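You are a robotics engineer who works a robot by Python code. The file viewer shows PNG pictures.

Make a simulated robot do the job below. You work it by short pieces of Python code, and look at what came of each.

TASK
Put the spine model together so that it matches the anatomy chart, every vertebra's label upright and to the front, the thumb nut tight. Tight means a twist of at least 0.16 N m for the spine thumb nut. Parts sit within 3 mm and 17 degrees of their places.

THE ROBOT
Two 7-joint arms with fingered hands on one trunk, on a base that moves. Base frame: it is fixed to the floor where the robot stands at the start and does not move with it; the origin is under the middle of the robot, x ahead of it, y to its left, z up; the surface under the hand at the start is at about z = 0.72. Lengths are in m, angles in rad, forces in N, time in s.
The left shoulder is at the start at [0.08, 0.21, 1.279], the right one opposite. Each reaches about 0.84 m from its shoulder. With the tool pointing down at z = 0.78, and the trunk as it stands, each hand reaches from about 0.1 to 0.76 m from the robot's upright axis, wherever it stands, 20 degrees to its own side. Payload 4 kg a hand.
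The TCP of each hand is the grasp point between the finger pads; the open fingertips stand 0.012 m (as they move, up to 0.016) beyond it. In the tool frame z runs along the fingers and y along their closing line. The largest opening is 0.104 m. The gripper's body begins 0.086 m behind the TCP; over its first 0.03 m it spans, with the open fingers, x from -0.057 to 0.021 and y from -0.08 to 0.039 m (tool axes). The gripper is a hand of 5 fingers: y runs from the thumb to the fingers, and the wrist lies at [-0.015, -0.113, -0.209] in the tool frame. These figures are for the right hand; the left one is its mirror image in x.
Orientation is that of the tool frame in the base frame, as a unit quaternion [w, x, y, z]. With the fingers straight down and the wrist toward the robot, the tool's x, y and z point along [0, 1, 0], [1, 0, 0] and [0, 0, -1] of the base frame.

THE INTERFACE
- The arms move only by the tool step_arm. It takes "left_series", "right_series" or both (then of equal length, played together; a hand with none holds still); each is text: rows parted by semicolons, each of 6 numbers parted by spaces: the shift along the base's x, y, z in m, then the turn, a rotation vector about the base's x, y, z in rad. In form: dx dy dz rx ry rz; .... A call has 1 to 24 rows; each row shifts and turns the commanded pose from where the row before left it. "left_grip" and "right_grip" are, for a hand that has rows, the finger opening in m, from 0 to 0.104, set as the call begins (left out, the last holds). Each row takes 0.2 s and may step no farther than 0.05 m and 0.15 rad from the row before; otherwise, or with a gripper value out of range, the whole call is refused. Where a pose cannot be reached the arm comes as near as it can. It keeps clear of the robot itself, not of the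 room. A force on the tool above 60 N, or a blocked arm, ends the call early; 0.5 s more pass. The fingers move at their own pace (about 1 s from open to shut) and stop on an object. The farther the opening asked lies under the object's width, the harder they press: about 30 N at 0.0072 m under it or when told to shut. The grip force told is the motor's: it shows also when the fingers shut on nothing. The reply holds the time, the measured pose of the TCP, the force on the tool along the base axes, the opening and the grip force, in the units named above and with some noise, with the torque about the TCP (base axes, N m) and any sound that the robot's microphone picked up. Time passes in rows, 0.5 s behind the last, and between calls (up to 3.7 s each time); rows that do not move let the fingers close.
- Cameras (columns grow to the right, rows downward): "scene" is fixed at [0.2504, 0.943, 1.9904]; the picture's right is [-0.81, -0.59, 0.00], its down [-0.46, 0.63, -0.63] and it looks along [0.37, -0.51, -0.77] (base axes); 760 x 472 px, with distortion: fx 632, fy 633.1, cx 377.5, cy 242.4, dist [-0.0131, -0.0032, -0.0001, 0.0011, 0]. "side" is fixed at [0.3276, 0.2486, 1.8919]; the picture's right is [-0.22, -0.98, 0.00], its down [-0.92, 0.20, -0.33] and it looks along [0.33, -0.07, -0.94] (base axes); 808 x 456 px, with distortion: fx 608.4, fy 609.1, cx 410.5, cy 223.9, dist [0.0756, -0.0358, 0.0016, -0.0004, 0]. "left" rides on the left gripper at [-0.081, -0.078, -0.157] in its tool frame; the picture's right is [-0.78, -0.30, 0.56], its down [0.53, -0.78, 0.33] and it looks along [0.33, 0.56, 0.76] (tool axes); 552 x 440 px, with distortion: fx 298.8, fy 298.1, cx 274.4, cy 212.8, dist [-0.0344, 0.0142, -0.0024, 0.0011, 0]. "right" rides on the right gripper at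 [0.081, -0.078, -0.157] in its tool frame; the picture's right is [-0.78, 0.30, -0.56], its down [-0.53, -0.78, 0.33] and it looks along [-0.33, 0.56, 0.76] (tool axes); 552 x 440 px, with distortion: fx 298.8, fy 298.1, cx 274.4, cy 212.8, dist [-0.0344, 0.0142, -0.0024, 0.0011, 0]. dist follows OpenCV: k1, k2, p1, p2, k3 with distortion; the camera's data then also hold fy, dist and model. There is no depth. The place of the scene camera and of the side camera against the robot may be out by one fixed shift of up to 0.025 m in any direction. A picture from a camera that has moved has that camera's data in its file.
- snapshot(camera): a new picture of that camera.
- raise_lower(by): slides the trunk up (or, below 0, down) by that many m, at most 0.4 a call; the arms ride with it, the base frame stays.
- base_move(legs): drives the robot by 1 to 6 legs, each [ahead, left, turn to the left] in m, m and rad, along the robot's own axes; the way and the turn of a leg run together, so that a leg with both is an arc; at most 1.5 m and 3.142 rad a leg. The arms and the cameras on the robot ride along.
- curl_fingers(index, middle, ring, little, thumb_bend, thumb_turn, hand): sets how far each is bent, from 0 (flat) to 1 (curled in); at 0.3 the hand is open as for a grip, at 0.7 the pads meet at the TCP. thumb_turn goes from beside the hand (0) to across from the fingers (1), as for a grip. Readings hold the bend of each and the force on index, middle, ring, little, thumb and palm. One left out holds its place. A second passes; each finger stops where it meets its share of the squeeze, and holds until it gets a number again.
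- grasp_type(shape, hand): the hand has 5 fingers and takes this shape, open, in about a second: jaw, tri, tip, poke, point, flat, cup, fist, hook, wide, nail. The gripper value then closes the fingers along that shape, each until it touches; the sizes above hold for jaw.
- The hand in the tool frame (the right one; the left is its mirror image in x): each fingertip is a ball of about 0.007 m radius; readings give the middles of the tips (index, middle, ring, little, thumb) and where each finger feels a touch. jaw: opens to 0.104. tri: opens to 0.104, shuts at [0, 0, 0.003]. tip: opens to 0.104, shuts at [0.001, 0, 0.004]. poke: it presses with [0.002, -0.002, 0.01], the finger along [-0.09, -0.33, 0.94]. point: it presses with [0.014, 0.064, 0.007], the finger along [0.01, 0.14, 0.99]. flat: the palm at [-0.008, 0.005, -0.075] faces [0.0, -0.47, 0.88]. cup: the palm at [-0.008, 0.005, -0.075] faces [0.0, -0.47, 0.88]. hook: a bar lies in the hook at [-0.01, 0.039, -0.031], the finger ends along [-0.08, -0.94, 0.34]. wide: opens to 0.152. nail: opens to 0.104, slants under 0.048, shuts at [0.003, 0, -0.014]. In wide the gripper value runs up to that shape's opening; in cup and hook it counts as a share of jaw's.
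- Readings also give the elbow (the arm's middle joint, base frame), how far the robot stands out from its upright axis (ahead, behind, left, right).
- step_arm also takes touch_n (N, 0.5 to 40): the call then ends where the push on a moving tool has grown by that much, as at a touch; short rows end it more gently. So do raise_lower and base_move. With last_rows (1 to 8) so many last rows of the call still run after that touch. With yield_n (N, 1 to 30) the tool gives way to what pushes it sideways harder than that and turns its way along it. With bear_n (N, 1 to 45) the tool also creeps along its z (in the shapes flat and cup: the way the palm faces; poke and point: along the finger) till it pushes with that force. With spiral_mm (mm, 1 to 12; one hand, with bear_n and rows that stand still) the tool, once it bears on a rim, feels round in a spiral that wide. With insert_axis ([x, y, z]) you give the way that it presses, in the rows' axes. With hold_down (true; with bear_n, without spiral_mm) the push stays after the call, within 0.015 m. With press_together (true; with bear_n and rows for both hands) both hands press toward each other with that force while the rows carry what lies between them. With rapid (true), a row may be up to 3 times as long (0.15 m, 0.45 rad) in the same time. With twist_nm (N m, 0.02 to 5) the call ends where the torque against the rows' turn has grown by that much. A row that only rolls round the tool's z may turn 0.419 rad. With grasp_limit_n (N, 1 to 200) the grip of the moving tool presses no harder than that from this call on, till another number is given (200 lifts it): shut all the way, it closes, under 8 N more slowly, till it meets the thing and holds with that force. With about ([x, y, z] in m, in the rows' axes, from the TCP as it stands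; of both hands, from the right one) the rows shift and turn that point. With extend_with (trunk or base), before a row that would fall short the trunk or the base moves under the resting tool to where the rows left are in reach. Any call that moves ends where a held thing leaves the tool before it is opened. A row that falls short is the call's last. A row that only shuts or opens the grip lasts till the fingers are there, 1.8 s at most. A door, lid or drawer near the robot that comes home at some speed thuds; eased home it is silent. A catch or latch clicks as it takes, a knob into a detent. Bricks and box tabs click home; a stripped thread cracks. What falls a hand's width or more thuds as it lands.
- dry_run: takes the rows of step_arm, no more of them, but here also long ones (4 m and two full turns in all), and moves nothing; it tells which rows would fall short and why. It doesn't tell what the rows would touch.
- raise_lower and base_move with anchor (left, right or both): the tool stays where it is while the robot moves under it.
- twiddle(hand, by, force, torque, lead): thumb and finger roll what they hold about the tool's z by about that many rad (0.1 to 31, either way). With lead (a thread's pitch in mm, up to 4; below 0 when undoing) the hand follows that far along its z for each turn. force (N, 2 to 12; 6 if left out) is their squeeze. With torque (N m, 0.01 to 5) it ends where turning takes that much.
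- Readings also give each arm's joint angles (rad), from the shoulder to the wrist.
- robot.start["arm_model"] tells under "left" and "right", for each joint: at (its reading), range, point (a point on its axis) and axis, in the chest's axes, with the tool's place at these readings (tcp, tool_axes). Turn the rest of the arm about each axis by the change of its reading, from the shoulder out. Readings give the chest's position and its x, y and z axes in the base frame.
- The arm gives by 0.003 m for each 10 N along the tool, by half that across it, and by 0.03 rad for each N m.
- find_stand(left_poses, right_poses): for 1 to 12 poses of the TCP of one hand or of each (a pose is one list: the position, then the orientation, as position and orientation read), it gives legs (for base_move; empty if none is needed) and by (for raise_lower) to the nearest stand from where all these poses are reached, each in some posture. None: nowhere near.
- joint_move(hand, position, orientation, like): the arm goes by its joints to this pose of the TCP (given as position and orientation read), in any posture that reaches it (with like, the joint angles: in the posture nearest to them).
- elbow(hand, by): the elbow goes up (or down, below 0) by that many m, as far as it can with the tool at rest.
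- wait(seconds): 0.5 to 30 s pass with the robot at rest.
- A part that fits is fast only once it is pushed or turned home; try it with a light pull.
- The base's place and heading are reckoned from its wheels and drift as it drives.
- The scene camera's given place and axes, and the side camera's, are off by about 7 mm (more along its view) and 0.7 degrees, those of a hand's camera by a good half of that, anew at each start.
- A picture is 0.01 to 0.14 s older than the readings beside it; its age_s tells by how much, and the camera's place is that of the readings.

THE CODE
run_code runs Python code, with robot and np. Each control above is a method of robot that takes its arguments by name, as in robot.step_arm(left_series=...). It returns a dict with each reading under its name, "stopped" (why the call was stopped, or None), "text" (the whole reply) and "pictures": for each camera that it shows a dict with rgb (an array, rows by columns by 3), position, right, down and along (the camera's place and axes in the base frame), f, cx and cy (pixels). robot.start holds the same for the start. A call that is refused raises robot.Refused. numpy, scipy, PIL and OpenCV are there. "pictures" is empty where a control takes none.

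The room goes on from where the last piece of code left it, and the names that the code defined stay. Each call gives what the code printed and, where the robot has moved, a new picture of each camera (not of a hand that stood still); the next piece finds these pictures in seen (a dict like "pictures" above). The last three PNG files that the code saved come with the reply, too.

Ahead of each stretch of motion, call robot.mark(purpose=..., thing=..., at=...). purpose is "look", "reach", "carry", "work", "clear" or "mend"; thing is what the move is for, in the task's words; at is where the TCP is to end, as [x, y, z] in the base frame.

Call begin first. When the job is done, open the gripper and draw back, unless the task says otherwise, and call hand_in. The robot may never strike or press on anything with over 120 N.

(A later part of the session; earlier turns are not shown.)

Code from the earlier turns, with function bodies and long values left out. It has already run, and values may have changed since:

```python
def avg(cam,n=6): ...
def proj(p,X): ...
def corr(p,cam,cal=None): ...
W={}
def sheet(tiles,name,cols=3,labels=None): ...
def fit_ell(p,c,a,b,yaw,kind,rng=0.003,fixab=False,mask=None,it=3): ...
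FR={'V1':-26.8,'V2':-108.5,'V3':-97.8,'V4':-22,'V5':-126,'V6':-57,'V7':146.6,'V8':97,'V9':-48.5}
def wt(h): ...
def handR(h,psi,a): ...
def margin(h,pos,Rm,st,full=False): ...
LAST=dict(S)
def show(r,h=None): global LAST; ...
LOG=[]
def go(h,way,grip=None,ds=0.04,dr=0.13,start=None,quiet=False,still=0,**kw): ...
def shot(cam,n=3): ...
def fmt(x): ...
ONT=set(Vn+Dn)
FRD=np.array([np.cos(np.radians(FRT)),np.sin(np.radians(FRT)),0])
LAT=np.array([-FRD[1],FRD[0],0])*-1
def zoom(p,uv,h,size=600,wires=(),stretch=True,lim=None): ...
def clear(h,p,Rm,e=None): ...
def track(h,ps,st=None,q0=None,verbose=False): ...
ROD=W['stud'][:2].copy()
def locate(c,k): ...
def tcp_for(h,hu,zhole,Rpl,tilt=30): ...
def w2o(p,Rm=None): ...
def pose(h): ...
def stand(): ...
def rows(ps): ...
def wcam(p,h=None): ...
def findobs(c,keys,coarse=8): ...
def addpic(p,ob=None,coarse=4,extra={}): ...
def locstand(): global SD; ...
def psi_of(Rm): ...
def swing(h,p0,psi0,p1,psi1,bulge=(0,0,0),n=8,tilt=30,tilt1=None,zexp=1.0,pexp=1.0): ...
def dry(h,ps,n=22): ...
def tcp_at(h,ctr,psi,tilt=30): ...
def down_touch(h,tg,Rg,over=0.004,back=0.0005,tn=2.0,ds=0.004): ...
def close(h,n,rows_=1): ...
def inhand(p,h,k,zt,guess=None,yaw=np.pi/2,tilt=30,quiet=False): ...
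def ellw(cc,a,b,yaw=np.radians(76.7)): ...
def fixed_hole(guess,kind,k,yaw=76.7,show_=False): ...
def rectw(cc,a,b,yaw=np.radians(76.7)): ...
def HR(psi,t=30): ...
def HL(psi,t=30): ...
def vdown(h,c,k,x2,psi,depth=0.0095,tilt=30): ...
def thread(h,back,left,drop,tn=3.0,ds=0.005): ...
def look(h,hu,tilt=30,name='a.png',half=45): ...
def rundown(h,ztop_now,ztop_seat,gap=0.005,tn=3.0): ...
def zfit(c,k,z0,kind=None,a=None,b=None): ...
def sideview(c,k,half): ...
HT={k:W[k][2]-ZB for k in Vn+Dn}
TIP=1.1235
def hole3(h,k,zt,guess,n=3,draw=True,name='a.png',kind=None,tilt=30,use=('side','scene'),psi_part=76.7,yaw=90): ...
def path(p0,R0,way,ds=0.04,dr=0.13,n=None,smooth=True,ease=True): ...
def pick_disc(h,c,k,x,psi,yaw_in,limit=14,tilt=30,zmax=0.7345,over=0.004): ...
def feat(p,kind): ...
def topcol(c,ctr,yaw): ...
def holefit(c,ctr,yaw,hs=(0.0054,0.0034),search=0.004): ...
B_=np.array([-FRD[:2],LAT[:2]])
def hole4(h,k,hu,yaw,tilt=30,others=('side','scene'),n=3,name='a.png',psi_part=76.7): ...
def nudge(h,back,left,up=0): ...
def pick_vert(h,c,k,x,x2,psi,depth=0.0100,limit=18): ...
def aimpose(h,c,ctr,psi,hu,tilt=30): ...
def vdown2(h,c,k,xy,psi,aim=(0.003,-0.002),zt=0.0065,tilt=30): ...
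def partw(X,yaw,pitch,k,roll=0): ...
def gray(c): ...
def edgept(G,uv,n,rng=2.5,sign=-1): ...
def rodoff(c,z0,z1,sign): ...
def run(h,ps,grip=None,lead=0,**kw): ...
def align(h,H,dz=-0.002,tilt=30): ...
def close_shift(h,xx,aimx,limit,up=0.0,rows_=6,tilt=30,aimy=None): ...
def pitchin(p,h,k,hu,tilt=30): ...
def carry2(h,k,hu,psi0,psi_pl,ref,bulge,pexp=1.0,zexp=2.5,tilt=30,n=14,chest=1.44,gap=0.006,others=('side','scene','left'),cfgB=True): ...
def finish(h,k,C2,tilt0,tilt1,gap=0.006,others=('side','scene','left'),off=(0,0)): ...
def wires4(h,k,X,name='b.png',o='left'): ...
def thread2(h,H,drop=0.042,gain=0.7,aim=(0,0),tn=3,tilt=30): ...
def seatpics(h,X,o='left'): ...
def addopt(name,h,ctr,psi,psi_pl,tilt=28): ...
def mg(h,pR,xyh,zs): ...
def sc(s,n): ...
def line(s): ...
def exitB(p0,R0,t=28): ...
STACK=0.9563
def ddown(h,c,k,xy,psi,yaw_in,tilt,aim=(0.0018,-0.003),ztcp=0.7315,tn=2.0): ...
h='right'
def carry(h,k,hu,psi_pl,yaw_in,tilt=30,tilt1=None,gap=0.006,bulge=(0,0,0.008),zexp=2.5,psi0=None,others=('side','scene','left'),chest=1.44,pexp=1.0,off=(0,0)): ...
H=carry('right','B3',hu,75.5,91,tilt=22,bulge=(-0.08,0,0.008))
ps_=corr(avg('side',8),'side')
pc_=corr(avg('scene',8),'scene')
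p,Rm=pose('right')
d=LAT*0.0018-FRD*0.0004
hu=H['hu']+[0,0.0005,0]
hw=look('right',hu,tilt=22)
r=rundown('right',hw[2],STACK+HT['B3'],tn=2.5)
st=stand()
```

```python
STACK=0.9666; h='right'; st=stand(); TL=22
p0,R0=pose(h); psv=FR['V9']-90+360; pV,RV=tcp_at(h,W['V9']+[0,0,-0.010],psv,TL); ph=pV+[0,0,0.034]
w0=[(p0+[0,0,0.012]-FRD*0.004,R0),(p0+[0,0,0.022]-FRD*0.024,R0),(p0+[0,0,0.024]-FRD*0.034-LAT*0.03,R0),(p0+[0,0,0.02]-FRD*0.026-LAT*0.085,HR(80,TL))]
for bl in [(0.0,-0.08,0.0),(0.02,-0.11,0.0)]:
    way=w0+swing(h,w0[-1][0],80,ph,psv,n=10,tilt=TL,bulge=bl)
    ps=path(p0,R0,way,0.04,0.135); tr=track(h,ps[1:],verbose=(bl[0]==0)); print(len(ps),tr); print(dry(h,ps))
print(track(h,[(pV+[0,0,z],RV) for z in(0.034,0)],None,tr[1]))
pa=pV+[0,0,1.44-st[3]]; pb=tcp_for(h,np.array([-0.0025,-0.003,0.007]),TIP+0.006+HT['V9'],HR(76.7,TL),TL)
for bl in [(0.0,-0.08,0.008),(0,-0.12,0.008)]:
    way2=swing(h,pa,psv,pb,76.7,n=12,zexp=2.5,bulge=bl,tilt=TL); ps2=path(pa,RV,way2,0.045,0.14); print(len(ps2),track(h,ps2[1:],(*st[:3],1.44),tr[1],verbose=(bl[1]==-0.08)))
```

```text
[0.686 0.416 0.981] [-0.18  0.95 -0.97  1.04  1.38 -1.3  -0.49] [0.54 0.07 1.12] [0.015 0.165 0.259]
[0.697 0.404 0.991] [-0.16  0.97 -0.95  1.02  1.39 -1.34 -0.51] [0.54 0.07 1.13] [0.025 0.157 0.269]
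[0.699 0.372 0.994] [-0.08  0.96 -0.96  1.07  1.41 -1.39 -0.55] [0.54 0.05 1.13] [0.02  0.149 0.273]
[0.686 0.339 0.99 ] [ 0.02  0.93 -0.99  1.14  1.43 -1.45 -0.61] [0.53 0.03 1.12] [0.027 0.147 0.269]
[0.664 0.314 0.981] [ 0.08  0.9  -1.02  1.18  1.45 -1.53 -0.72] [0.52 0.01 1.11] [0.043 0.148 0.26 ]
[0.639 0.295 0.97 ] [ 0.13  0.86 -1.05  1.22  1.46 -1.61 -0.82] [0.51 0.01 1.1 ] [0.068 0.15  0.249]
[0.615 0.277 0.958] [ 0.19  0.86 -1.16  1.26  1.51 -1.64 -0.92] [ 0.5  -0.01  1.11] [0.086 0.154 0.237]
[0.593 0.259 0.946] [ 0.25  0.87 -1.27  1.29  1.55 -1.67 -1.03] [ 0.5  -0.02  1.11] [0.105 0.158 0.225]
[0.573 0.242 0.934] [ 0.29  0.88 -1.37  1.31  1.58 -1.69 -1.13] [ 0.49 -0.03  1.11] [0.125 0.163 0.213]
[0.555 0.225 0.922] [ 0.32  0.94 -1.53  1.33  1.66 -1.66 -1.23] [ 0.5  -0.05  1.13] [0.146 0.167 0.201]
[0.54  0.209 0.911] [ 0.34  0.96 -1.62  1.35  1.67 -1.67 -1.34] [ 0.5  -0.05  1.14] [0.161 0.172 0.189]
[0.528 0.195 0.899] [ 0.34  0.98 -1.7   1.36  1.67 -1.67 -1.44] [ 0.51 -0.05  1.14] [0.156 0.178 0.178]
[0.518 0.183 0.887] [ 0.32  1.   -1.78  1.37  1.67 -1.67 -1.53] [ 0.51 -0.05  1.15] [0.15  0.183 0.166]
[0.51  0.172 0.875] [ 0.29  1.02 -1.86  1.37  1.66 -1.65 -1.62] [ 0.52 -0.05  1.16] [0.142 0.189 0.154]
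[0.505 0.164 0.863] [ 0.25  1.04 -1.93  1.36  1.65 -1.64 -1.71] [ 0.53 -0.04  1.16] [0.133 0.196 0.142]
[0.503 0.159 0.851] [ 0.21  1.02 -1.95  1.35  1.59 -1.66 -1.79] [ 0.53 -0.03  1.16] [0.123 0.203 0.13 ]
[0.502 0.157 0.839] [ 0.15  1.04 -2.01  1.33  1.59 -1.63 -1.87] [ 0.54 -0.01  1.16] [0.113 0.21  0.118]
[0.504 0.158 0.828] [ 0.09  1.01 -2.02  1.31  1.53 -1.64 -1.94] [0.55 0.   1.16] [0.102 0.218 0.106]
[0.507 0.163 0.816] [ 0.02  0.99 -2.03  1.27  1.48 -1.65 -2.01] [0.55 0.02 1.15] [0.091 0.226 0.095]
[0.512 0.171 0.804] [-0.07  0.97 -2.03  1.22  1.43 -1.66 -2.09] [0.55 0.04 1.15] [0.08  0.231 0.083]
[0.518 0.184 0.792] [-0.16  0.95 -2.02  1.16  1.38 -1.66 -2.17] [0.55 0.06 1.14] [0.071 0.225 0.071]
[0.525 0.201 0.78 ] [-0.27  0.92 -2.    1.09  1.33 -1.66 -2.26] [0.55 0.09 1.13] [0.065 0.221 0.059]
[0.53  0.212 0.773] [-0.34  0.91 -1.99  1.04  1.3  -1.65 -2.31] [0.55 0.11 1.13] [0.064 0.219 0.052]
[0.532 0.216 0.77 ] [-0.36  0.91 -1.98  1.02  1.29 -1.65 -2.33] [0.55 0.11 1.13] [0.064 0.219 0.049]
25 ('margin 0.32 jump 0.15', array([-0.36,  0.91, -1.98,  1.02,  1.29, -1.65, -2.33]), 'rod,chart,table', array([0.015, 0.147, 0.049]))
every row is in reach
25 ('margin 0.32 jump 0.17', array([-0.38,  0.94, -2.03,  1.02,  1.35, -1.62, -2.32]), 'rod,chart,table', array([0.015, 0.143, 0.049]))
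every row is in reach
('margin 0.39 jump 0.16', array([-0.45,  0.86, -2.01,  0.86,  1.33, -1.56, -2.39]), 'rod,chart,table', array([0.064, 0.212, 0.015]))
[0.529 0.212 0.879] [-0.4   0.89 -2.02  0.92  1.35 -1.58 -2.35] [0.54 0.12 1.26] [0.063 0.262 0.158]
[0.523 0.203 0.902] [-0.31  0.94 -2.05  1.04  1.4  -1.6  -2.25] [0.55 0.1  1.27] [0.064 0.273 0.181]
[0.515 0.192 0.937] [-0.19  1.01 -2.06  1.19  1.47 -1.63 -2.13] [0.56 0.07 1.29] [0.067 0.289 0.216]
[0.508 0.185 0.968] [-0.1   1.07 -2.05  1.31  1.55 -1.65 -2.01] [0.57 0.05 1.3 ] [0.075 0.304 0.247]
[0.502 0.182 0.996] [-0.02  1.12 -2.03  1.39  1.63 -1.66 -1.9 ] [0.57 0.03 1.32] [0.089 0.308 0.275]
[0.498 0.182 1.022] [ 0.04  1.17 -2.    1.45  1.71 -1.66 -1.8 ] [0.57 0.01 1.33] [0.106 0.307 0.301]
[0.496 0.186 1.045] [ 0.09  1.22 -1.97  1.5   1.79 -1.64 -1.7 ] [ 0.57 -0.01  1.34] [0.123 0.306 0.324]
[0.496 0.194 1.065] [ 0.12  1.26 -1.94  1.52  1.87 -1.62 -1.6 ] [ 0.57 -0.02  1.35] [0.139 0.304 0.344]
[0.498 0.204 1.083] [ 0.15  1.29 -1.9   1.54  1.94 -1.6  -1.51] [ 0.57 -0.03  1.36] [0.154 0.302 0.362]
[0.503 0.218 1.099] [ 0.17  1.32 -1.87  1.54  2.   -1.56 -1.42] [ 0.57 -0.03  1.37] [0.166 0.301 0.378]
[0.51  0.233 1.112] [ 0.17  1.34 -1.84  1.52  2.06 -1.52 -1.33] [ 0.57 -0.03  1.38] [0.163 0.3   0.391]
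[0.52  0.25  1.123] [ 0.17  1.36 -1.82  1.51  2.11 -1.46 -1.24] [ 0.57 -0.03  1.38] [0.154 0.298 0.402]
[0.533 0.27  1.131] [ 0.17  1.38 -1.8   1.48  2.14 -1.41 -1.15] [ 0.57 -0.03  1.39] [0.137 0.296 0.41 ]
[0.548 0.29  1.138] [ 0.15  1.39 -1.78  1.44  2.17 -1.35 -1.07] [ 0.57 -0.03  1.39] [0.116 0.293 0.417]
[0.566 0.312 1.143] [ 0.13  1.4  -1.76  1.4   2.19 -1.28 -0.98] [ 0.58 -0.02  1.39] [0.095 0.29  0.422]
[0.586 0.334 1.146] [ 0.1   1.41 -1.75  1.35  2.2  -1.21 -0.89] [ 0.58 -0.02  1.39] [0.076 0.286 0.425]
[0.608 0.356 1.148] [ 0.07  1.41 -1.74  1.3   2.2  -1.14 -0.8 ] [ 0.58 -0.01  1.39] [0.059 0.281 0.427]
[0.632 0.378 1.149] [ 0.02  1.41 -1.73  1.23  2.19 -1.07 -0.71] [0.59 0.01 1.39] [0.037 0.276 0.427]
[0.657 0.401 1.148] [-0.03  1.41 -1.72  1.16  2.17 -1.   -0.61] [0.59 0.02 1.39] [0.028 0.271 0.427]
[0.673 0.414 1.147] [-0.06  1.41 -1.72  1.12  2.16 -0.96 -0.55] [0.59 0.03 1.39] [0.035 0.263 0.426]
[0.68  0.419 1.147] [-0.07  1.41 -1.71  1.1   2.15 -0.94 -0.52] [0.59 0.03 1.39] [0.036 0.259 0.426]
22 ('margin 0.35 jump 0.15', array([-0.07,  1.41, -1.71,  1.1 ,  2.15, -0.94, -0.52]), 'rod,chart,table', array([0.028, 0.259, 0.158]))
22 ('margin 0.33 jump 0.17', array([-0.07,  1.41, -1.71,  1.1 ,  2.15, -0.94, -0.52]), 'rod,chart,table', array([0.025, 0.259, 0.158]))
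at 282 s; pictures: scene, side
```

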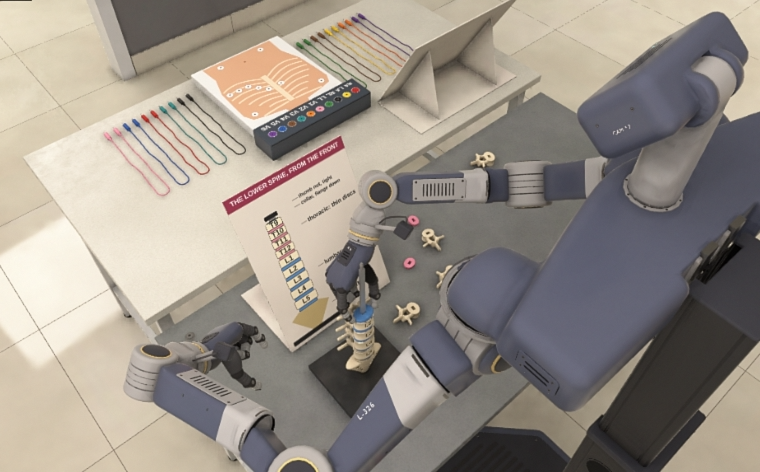

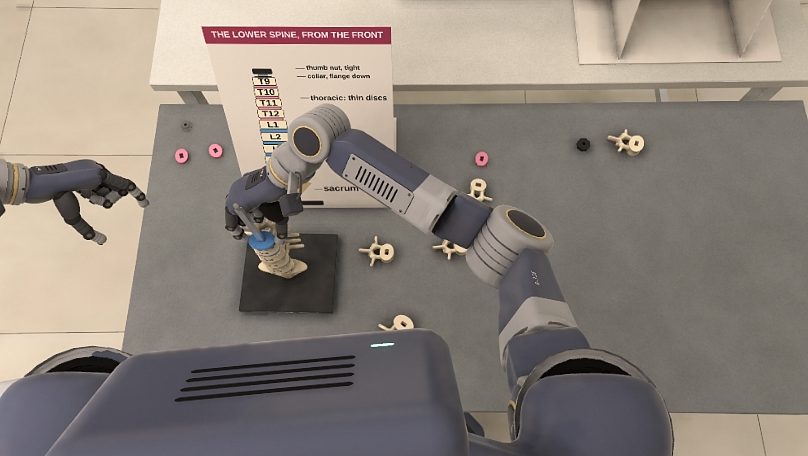

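```python
way=w0+swing(h,w0[-1][0],80,ph,psv,n=10,tilt=TL,bulge=(0,-0.07,0.005))
ps=path(p0,R0,way,0.04,0.135); print(len(ps),track(h,ps[1:]))
robot.mark(purpose='clear',thing='thick blue disc',at=[float(v) for v in ps[5][0]])
r=run(h,ps[:6],grip=0.06,lead=2)
if not r['stopped']:
    robot.mark(purpose='reach',thing='vertebra L1',at=[float(v) for v in pV])
    r=run(h,ps[5:])
    if not r['stopped']:
        p_=shot(h,3); print(addpic(p_).keys()); c=locstand(); x,x2=locate(c,'V9')
        pc0=shot('scene',5)
        sheet([zoom(c,proj(c,W['V9'])[0],60),zoom(corr(pc0,'scene'),proj(corr(pc0,'scene'),np.r_[ROD,0.91])[0],40)],'a.png',2)
```

```text
25 ('margin 0.33 jump 0.15', array([-0.36,  0.91, -1.98,  1.02,  1.29, -1.65, -2.33]), 'rod,chart,table', array([0.015, 0.148, 0.049]))
t 284.3 stopped: None | base [0.2741, 0.3197, -0.216] chest z 1.3073
  right [0.6643, 0.3191, 0.9828] [-0.189, 0.028, 0.982, 0.008] F [1.2, -0.7, -0.4] T [0.01, 0.0, -0.01] w 0.0615 g 0.0 ff [0.1, 0.0, 0.1, 0.1, 0.1, 0.0] q [0.089, 0.881, -1.016, 1.213, 1.445, -1.532, -0.71]
t 288.5 stopped: None | base [0.2741, 0.3197, -0.216] chest z 1.308
  right [0.5337, 0.2168, 0.7709] [0.082, 0.896, -0.401, 0.174] F [0.8, 0.3, -0.3] T [-0.01, 0.0, -0.01] w 0.0615 g 0.1 ff [0.0, 0.1, 0.0, 0.1, 0.0, 0.0] q [-0.335, 0.86, -1.922, 1.026, 1.206, -1.702, -2.342]
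dict_keys(['V9'])
drift [-0.0006 -0.0023 -0.0058] last pic [-0.0007  0.0002  0.0002  0.0001  0.0005 -0.0001] ['V9'] rms 0.52
V9 hole (0.5349 0.2174) 11.4 x 7.5 yaw 40.9 | ell (0.5348 0.2175) 41.5 x 31.4 yaw 41.6 map [0.5348 0.2174 0.7425]
at 288 s; pictures: scene, right, side, a.png
```

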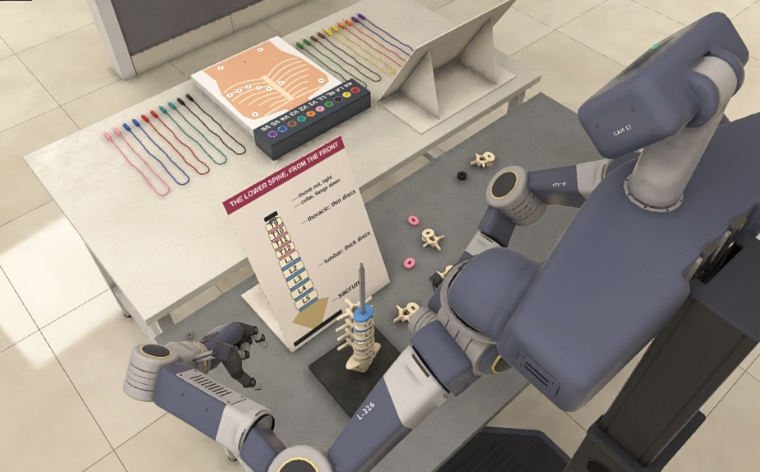

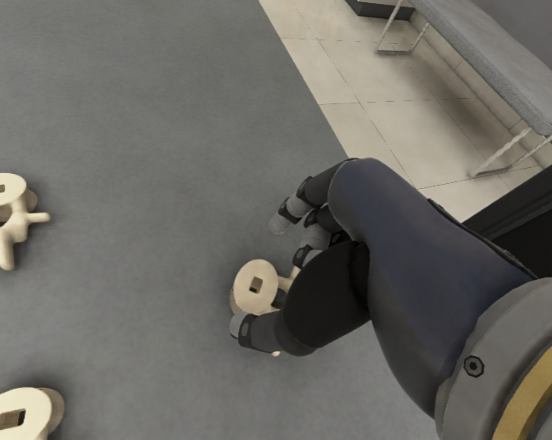

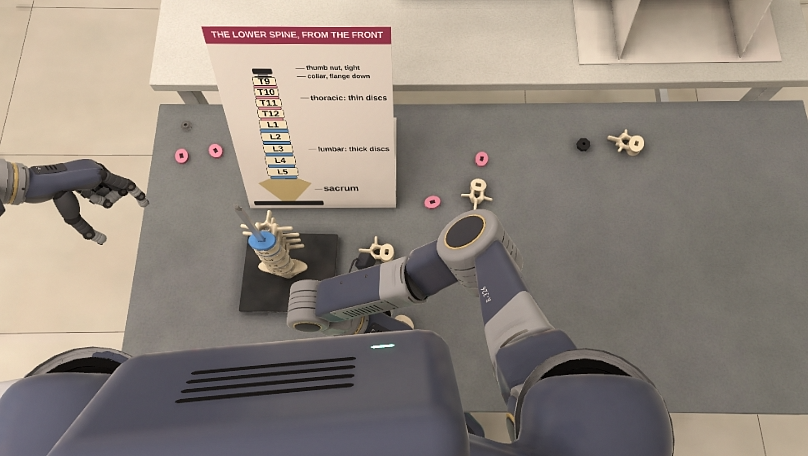

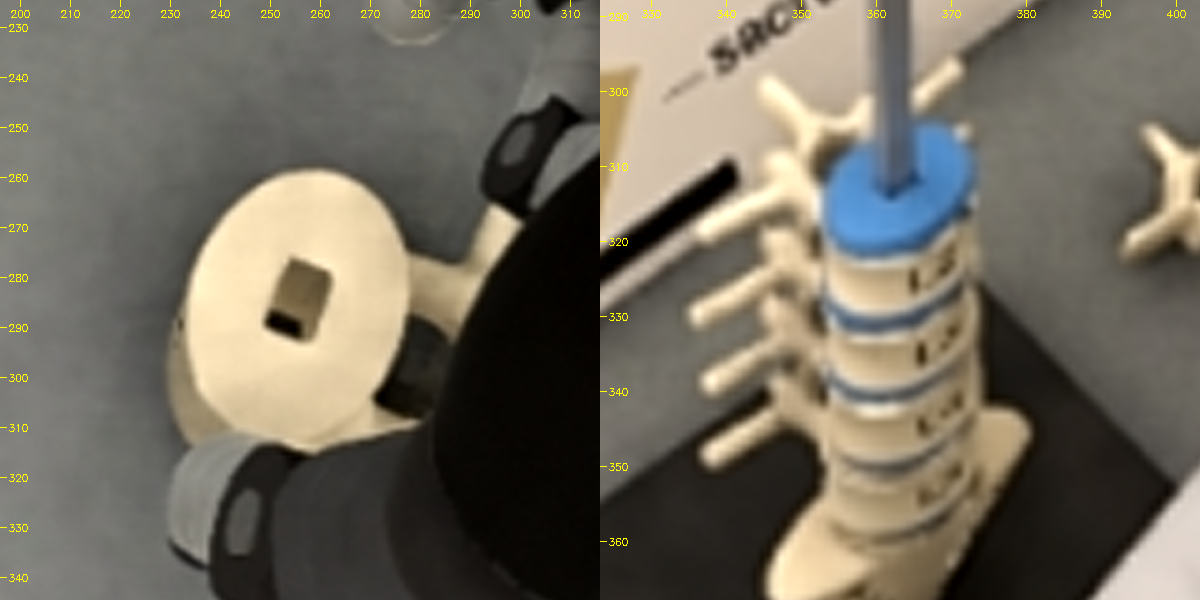

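```python
TL=25; r,pa_,xx,zt=vdown2('right',c,'V9',(x+x2)/2,221.2,aim=(0.0026,-0.003),tilt=TL)
sheet([zoom(pa_,(270,275),70)],'a.png',1)
```

```text
t 290.5 stopped: None | base [0.2741, 0.3197, -0.216] chest z 1.308
  right [0.5333, 0.2202, 0.7355] [0.088, 0.891, -0.4, 0.196] F [-0.3, -0.3, 0.3] T [0.06, -0.02, -0.03] w 0.0615 g 0.1 ff [0.0, 0.0, 0.0, 0.0, 0.1, 0.0] q [-0.463, 0.796, -1.892, 0.838, 1.182, -1.632, -2.363]
target [0.5316 0.2174 0.7359] at [0.5315 0.2187 0.7355]
in hand: hole (-0.0037 -0.0019) 11.4 x 7.6 yaw 90.2 | ell (-0.0036 -0.0018) 41.4 x 31.4 yaw 89.5 (41.4 x 31.7)
at 290 s; pictures: scene, right, side, a.png
```

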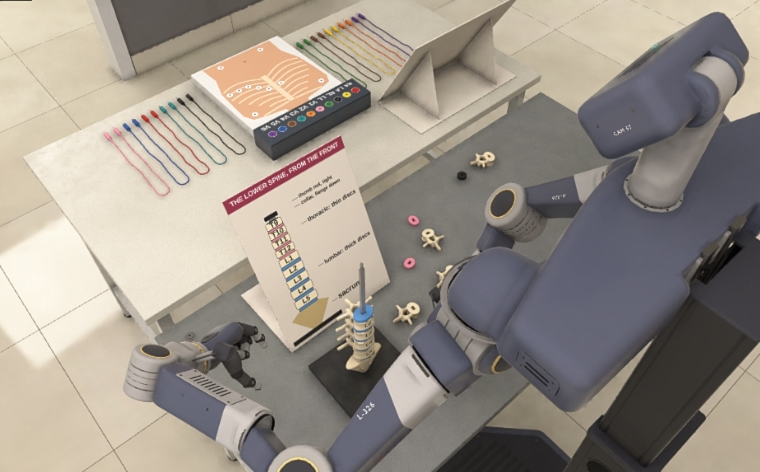

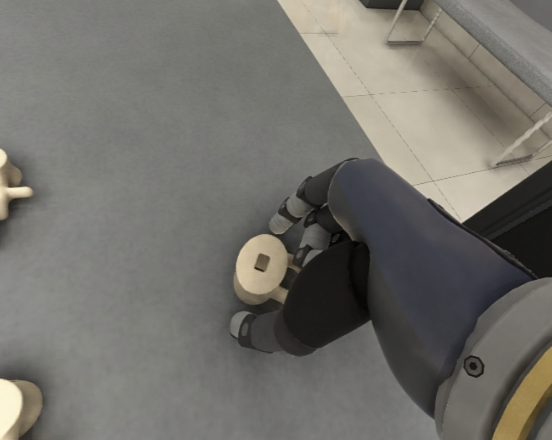

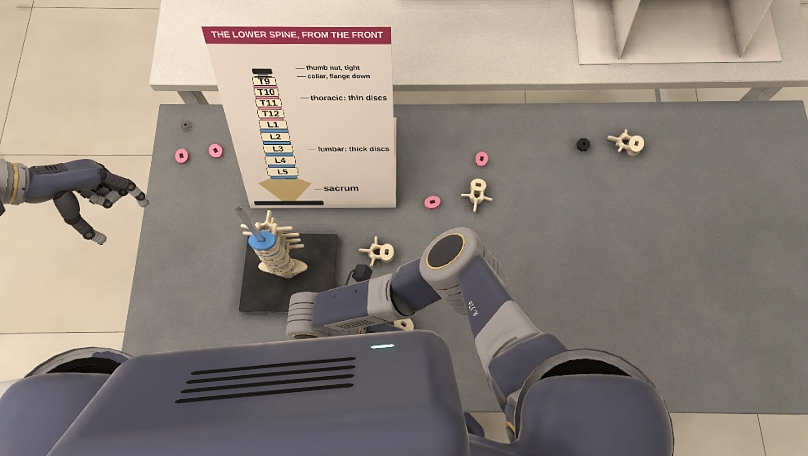

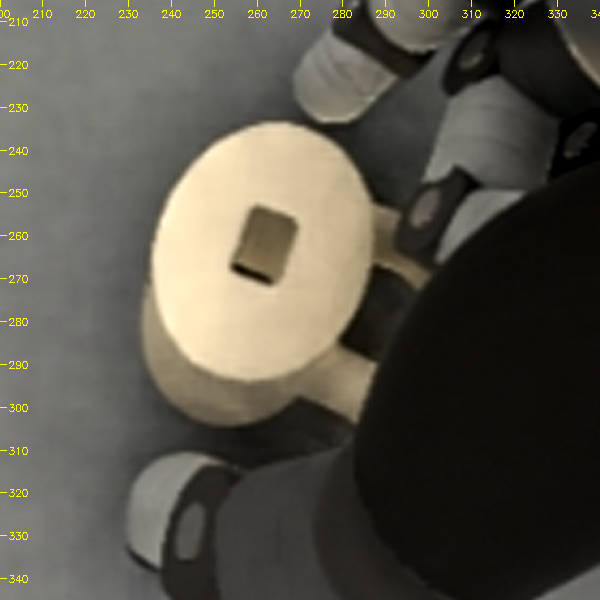

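```python
h='right'; k='V9'
r=close_shift(h,xx,0.0029,7,tilt=TL)
zt=W[k][2]-r['right_position'][2]; pb_=shot(h,3); x,x2=inhand(pb_,h,k,zt,tilt=TL); hu=np.r_[(x+x2)[:2]/2,zt]; REF=np.median(pitchin(pb_,h,k,hu,TL)[3:]); print(zt,pitchin(pb_,h,k,hu,TL),REF)
if abs(hu[0]+0.0026)<0.0012:
    robot.mark(purpose='carry',thing='vertebra L1',at=[float(v) for v in tcp_for(h,hu,STACK+HT[k],HR(76.7,TL),TL)])
    r=robot.raise_lower(by=0.02); show(r,h); pc2=shot(h,3); x,x2=inhand(pc2,h,k,zt,tilt=TL); hu=np.r_[(x+x2)[:2]/2,zt]; print(pitchin(pc2,h,k,hu,TL))
    sheet([zoom(pb_,(270,275),70),zoom(pc2,(270,275),70)],'a.png',2)
```

```text
t 293.2 stopped: None | base [0.2741, 0.3197, -0.216] chest z 1.308
  right [0.5333, 0.2201, 0.7356] [0.088, 0.891, -0.4, 0.196] F [-0.7, -0.9, 0.4] T [0.0, 0.0, -0.01] w 0.0341 g 6.9 ff [7.2, 0.1, 0.1, 0.0, 7.2, 0.0] q [-0.463, 0.796, -1.894, 0.838, 1.182, -1.632, -2.363]
   right_touch [[0.0009, 0.0168, 0.0046], None, None, None, [0.0012, -0.0226, 0.0031]]
in hand: hole (-0.0037 -0.0025) 11.4 x 7.7 yaw 90.6 | ell (-0.0037 -0.0025) 41.3 x 31.4 yaw 92.0 (41.4 x 31.7)
0.00694724409587244 [0.5 0.7 0.7 0.7 0.8 0.7 0.5 0.5 0.4 0.5 0.6] 0.55
t 294.2 stopped: None | base [0.2741, 0.3197, -0.216] chest z 1.3287
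  right [0.5333, 0.22, 0.7546] [0.088, 0.891, -0.4, 0.196] F [0.0, -0.2, -0.9] T [-0.01, -0.02, -0.03] w 0.035 g 7.1 ff [7.2, 0.0, 0.0, 0.1, 7.2, 0.0] q [-0.466, 0.805, -1.911, 0.838, 1.203, -1.621, -2.36]
   right_touch [[0.0012, 0.0172, 0.004], None, None, None, [0.001, -0.0225, 0.0035]]
in hand: hole (-0.0034 -0.0026) 11.5 x 7.7 yaw 90.4 | ell (-0.0034 -0.0026) 41.4 x 31.4 yaw 91.7 (41.4 x 31.7)
[1.  0.9 0.8 0.9 1.  0.9 0.8 0.6 0.8 0.7 1. ]
at 294 s; pictures: scene, right, left, side, a.png
```

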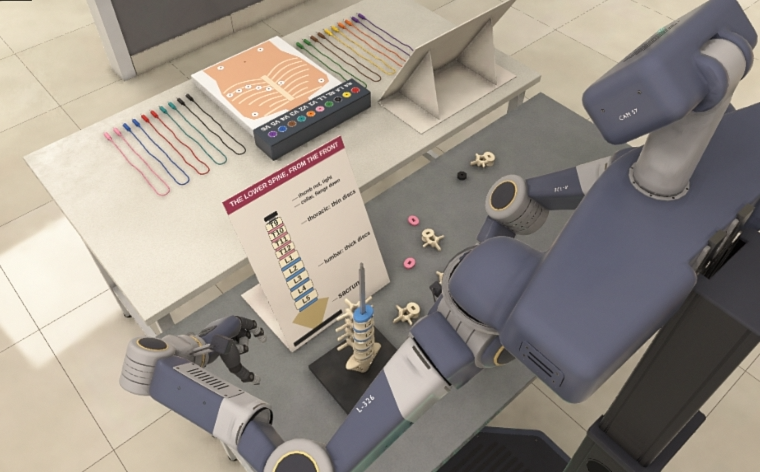

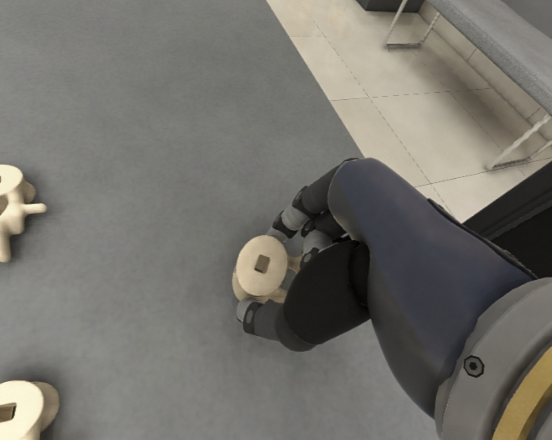

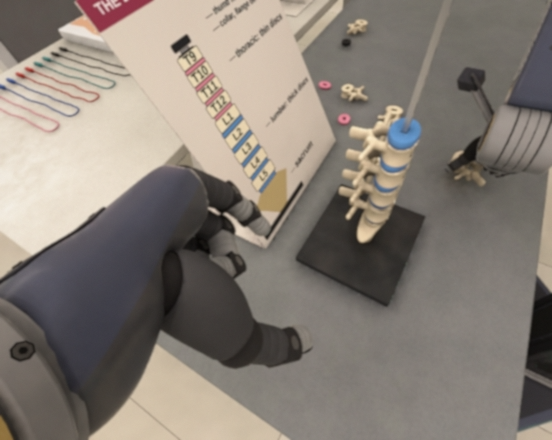

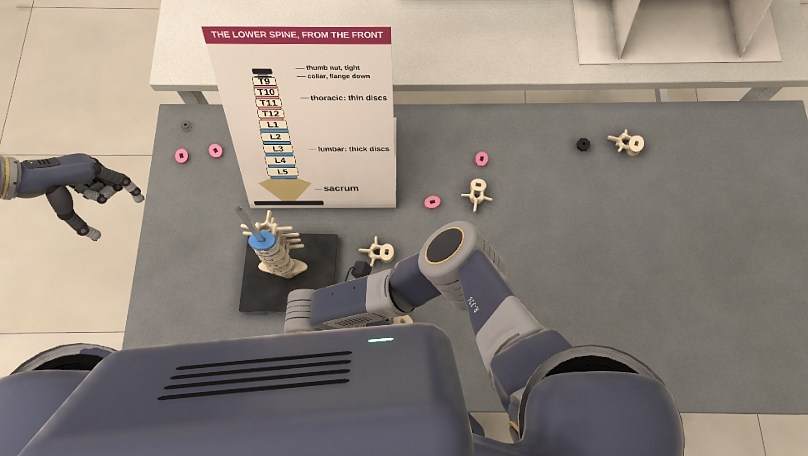

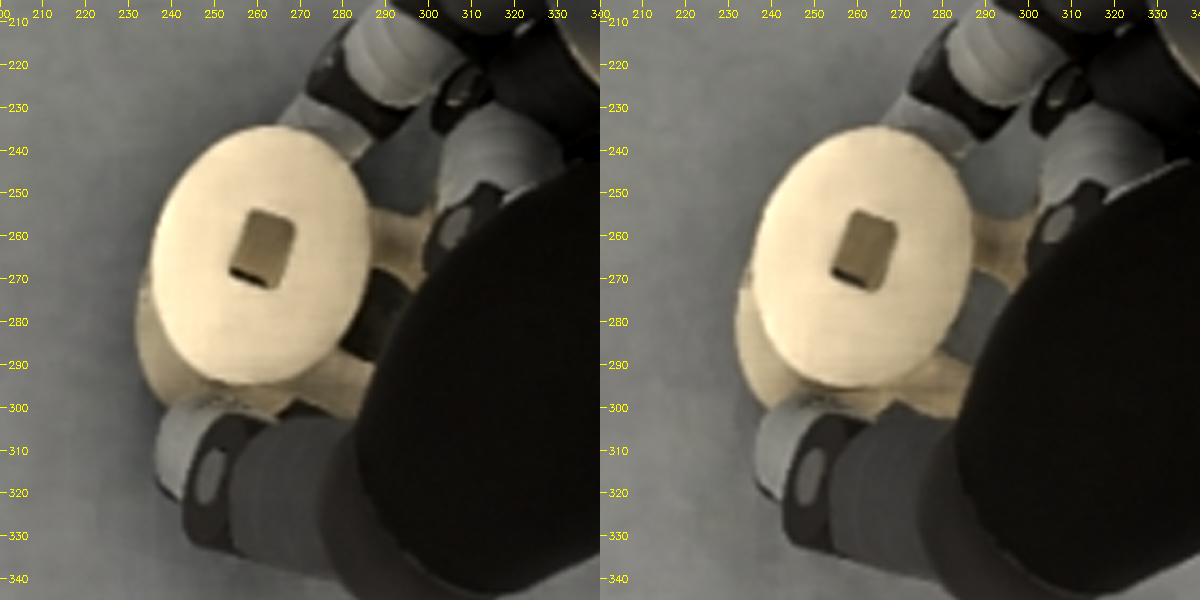

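```python
def carryV(h,k,hu,psi0,psi_pl,tilt,tilt1,ref,bulge,pexp=1.0,zexp=2.5,chest=1.44,gap=0.006,others=('side','scene','left')):
    if abs(chest-LAST['chest position'][2])>0.005:
        r=robot.raise_lower(by=float(chest-LAST['chest position'][2])); show(r,h)
        if r['stopped']: return None
    p_=shot(h,2); x,x2=inhand(p_,h,k,hu[2],guess=tuple(hu[:2]),tilt=tilt); xx=(x+x2)/2
    if np.linalg.norm(xx[:2]-hu[:2])>0.0013: print('SHIFTED'); sheet([zoom(p_,(270,275),60)],'a.png',1); return None
    hu=handR(h,90,tilt1)@handR(h,90,tilt).T@np.r_[xx[:2],hu[2]]; ONT.discard(k); psp=psi_pl-(np.degrees(xx[4])-90)
    pa,Ra=pose(h); pb=tcp_for(h,hu,TIP+gap+HT[k],handR(h,psp,tilt1),tilt1)
    r=go(h,swing(h,pa,psi0,pb,psp,n=12,zexp=zexp,bulge=bulge,tilt=tilt,tilt1=tilt1,pexp=pexp),ds=0.043,dr=0.14)
    if r['stopped']: return None
    H=hole4(h,k,hu,90,tilt=tilt1,others=others); pv=pitchin([p for p in LOG if p['cam']==h][-1],h,k,H['hu'],tilt1); H['low']=np.median(pv[3:])-ref; print('lower rim to the open side by',H['low'],pv); return H
H=carryV('right','V9',hu,221.2,76.7,25,23,REF,(0,-0.08,0.008)); TL=23
if H: wires4('right','V9',H['X'])
```

```text
t 296.1 stopped: None | base [0.2741, 0.3197, -0.216] chest z 1.4391
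  right [0.533, 0.2208, 0.8654] [0.088, 0.891, -0.4, 0.196] F [-0.1, 0.4, -0.6] T [-0.02, -0.01, 0.01] w 0.035 g 7.2 ff [7.1, 0.1, 0.1, 0.1, 7.3, 0.0] q [-0.466, 0.803, -1.911, 0.836, 1.201, -1.621, -2.36]
   right_touch [[0.0013, 0.0168, 0.0041], None, None, None, [0.0008, -0.0232, 0.003]]
in hand: hole (-0.0033 -0.0027) 11.6 x 7.5 yaw 90.8 | ell (-0.0035 -0.0026) 41.4 x 31.1 yaw 92.0 (41.4 x 31.7)
t 300.8 stopped: None | base [0.2741, 0.3197, -0.216] chest z 1.44
  right [0.6832, 0.4193, 1.1472] [-0.201, 0.123, 0.972, 0.022] F [0.4, 0.0, 0.1] T [0.0, 0.02, -0.02] w 0.0339 g 6.9 ff [6.7, 0.0, 0.0, 0.0, 6.7, 0.0] q [-0.056, 1.208, -1.4, 1.119, 1.787, -1.115, -0.408]
   right_touch [[0.0014, 0.0181, 0.0033], None, None, None, [0.0012, -0.0228, 0.0036]]
in hand (-0.0035 -0.0022) 11.5 x 7.9 yaw 88.9 e0.07 | by hand cam: back,left [ 1.9 -0.9] z 1.1540 yaw off -2.5 []
    side [ 2.9 -1.7] score 87 e0.09
    scene [ 1.6 -1.7] score 77 e0.13
    left [ 2.5 -2.7] score 87 e0.07
ALL back,left [ 2.2 -1.7] z 1.1544
lower rim to the open side by 0.19999999999999996 [0.7 0.6 0.7 0.8 0.7 0.6 0.6 0.8 0.8 0.8 0.6]
at 301 s; pictures: scene, right, left, side, b.png
```

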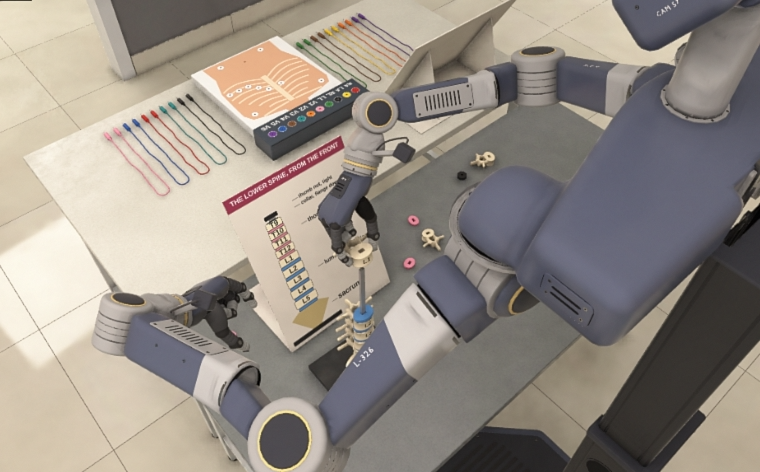

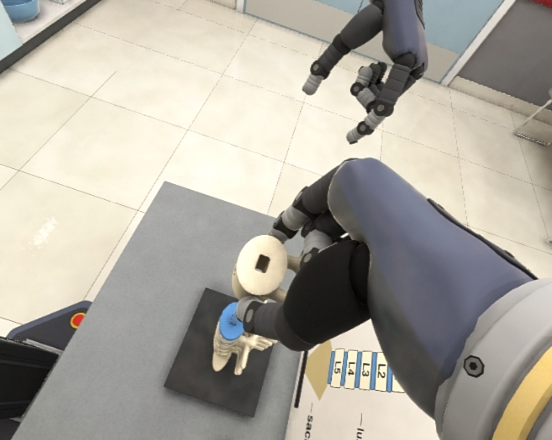

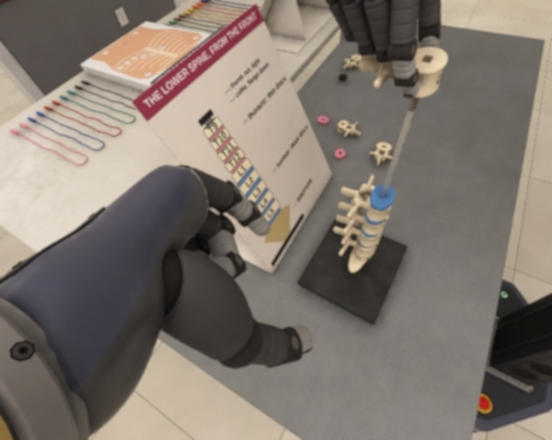

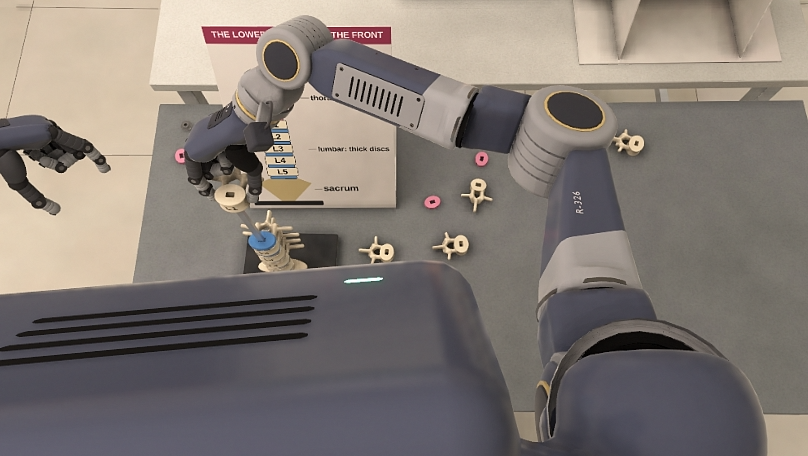

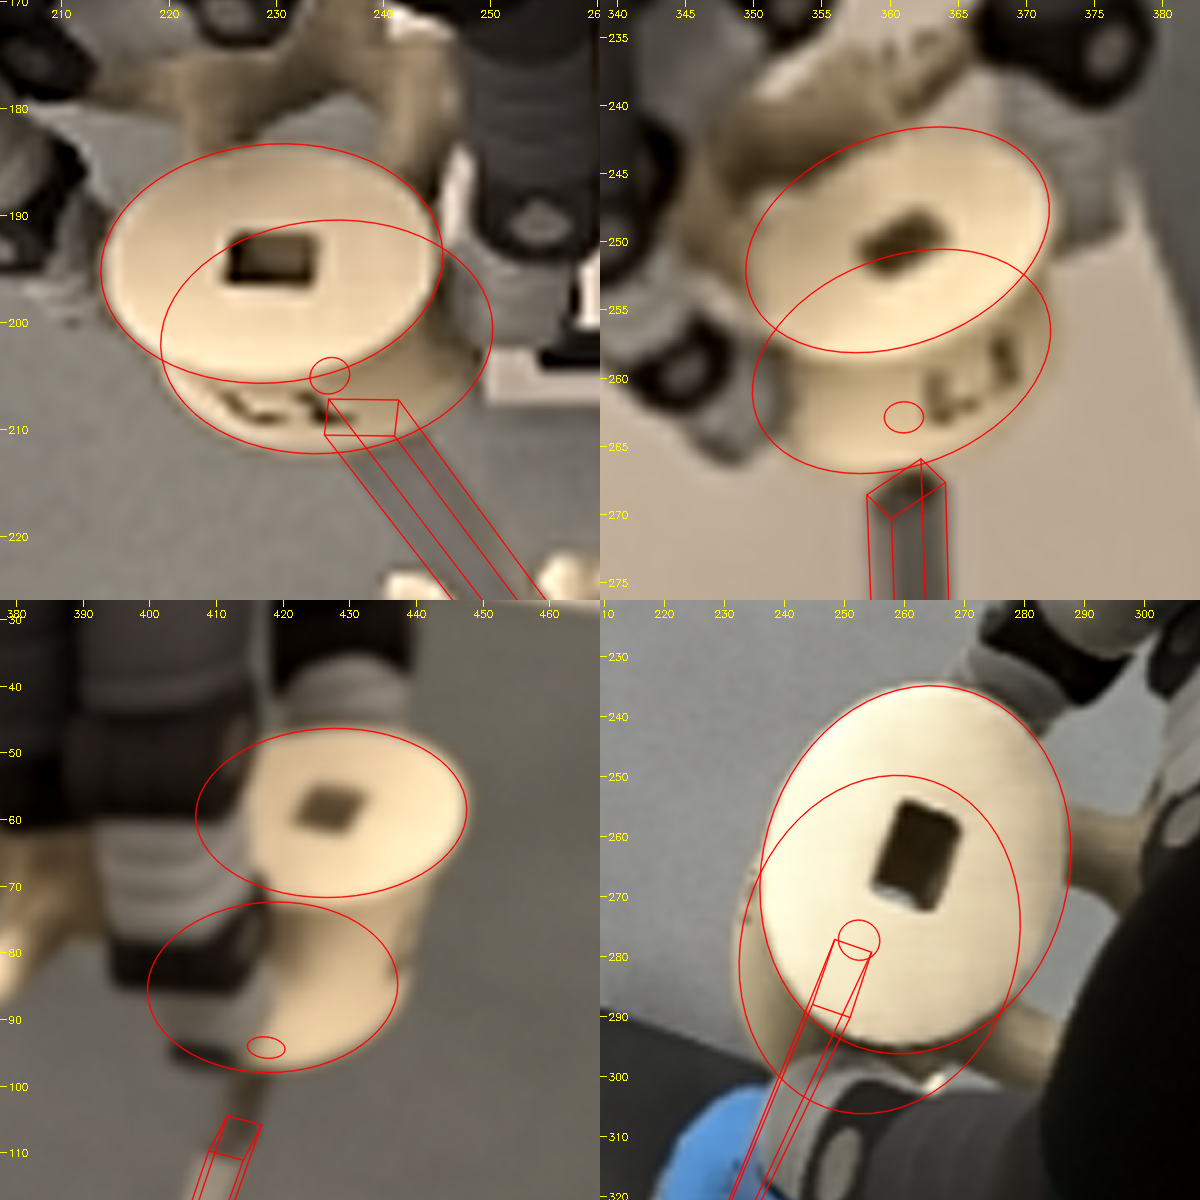

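```python
H['off'][0]-=0.3; r=align('right',H); H=hole4('right','V9',H['hu'],90,tilt=TL,others=('side','scene','left'))
if -0.6<H['off'][0]<1.1 and abs(H['off'][1])<1.2: r,hw=thread2('right',H,aim=(0.2,0),tilt=TL,gain=0.8)
```

```text
t 301.4 stopped: None | base [0.2741, 0.3197, -0.216] chest z 1.44
  right [0.6807, 0.4207, 1.1448] [-0.201, 0.105, 0.974, 0.017] F [0.2, 0.7, -0.6] T [0.0, 0.01, -0.02] w 0.0359 g 7.1 ff [6.9, 0.0, 0.0, 0.0, 6.9, 0.0] q [-0.075, 1.208, -1.391, 1.094, 1.801, -1.138, -0.447]
   right_touch [[0.0011, 0.0168, 0.0046], None, None, None, [-0.0006, -0.0243, 0.0031]]
in hand (-0.0030 -0.0036) 11.7 x 8.0 yaw 91.0 e0.08 | by hand cam: back,left [-0.  -1.5] z 1.1518 yaw off 1.8 []
    side [ 1.  -0.3] score 86 e0.07
    scene [ 0.1 -1.9] score 75 e0.09
    left [-0.2 -4.8] score 82 e0.12
ALL back,left [-0.2 -1.4] z 1.1533
at 301 s; pictures: scene, side
```

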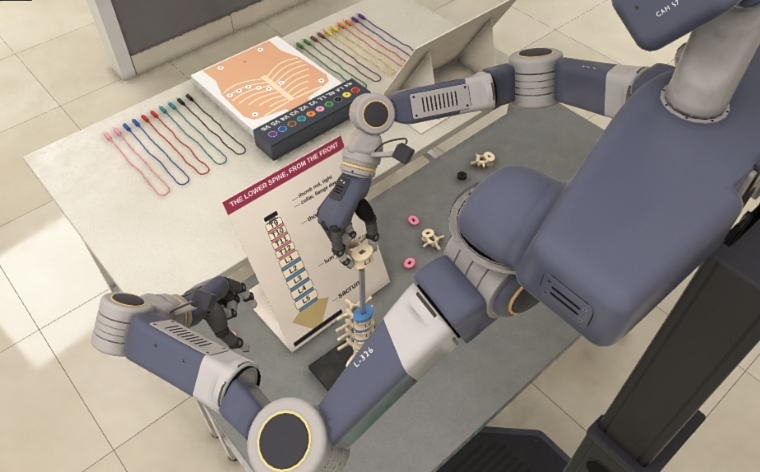

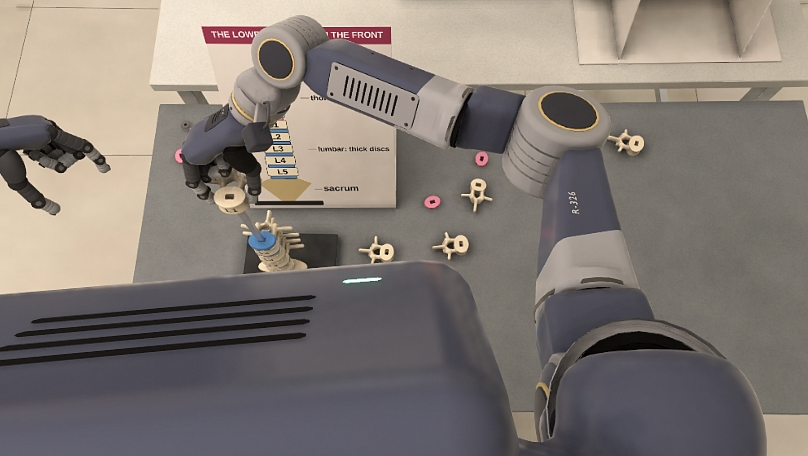

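```python
print(pitchin([p for p in LOG if p['cam']==h][-1],h,k,H['hu'],TL),REF)
H=hole4('right','V9',H['hu'],90,tilt=TL,others=('side','scene','left'),n=5); wires4('right','V9',H['X'])
```

```text
[ 0.6  0.3  0.3  0.1  0.3  0.2 -0.1  0.   0.  -0.2  0. ] 0.55
in hand (-0.0030 -0.0036) 11.7 x 8.0 yaw 91.0 e0.08 | by hand cam: back,left [-0.  -1.5] z 1.1518 yaw off 1.7 []
    side [ 1.1 -0.2] score 86 e0.06
    scene [ 0.1 -1.9] score 75 e0.09
    left [-0.2 -4.8] score 82 e0.13
ALL back,left [-0.2 -1.4] z 1.1533
at 301 s; pictures: b.png
```

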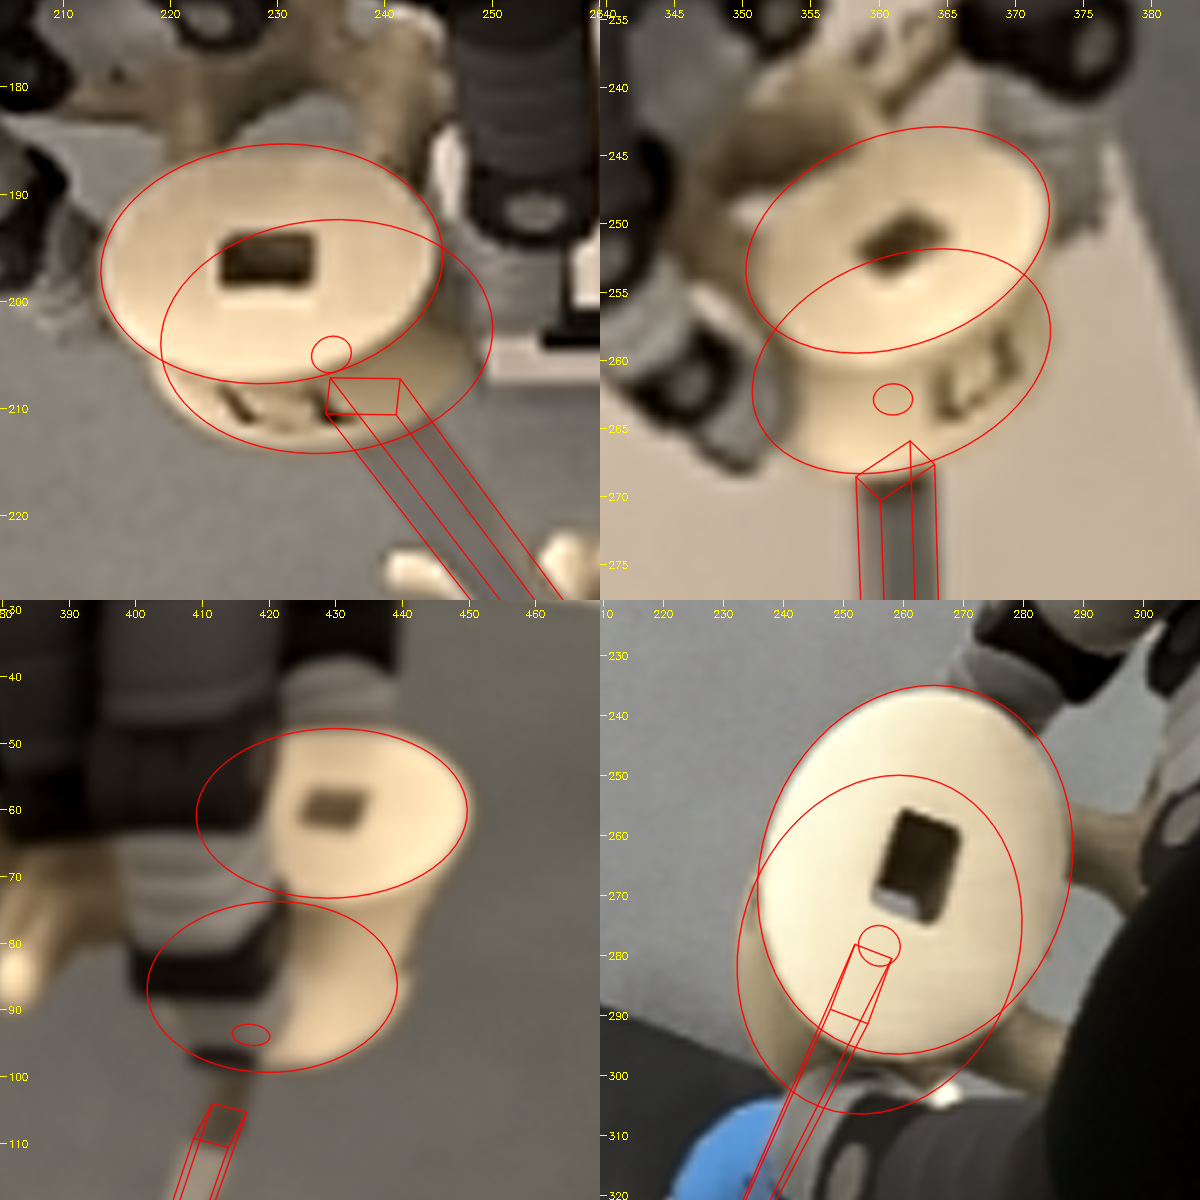

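```python
r,hw=thread2('right',H,aim=(0.3,-0.7),tilt=TL,gain=1.0)
```

```text
t 303.3 stopped: stopped in row 7 (right hand): the force on the tool changed by as much as was asked; the commanded pose now lies on the row's line, as far along as the tool got | base [0.2741, 0.3197, -0.216] chest z 1.4399
  right [0.6822, 0.423, 1.1226] [-0.2, 0.103, 0.974, 0.019] F [-0.4, 0.3, 0.5] T [0.01, 0.01, -0.01] w 0.0359 g 7.4 ff [6.8, 0.0, 0.1, 0.0, 7.0, 0.0] q [-0.098, 1.164, -1.388, 1.047, 1.782, -1.119, -0.497]
   right_touch [[0.0007, 0.0179, 0.0043], None, None, None, [0.0011, -0.0222, 0.0026]]
down 0.022199999999999775
hole top [0.678  0.418  1.1294] back,left mm [0.9 1.2]
at 303 s; pictures: scene, right, side, a.png
```

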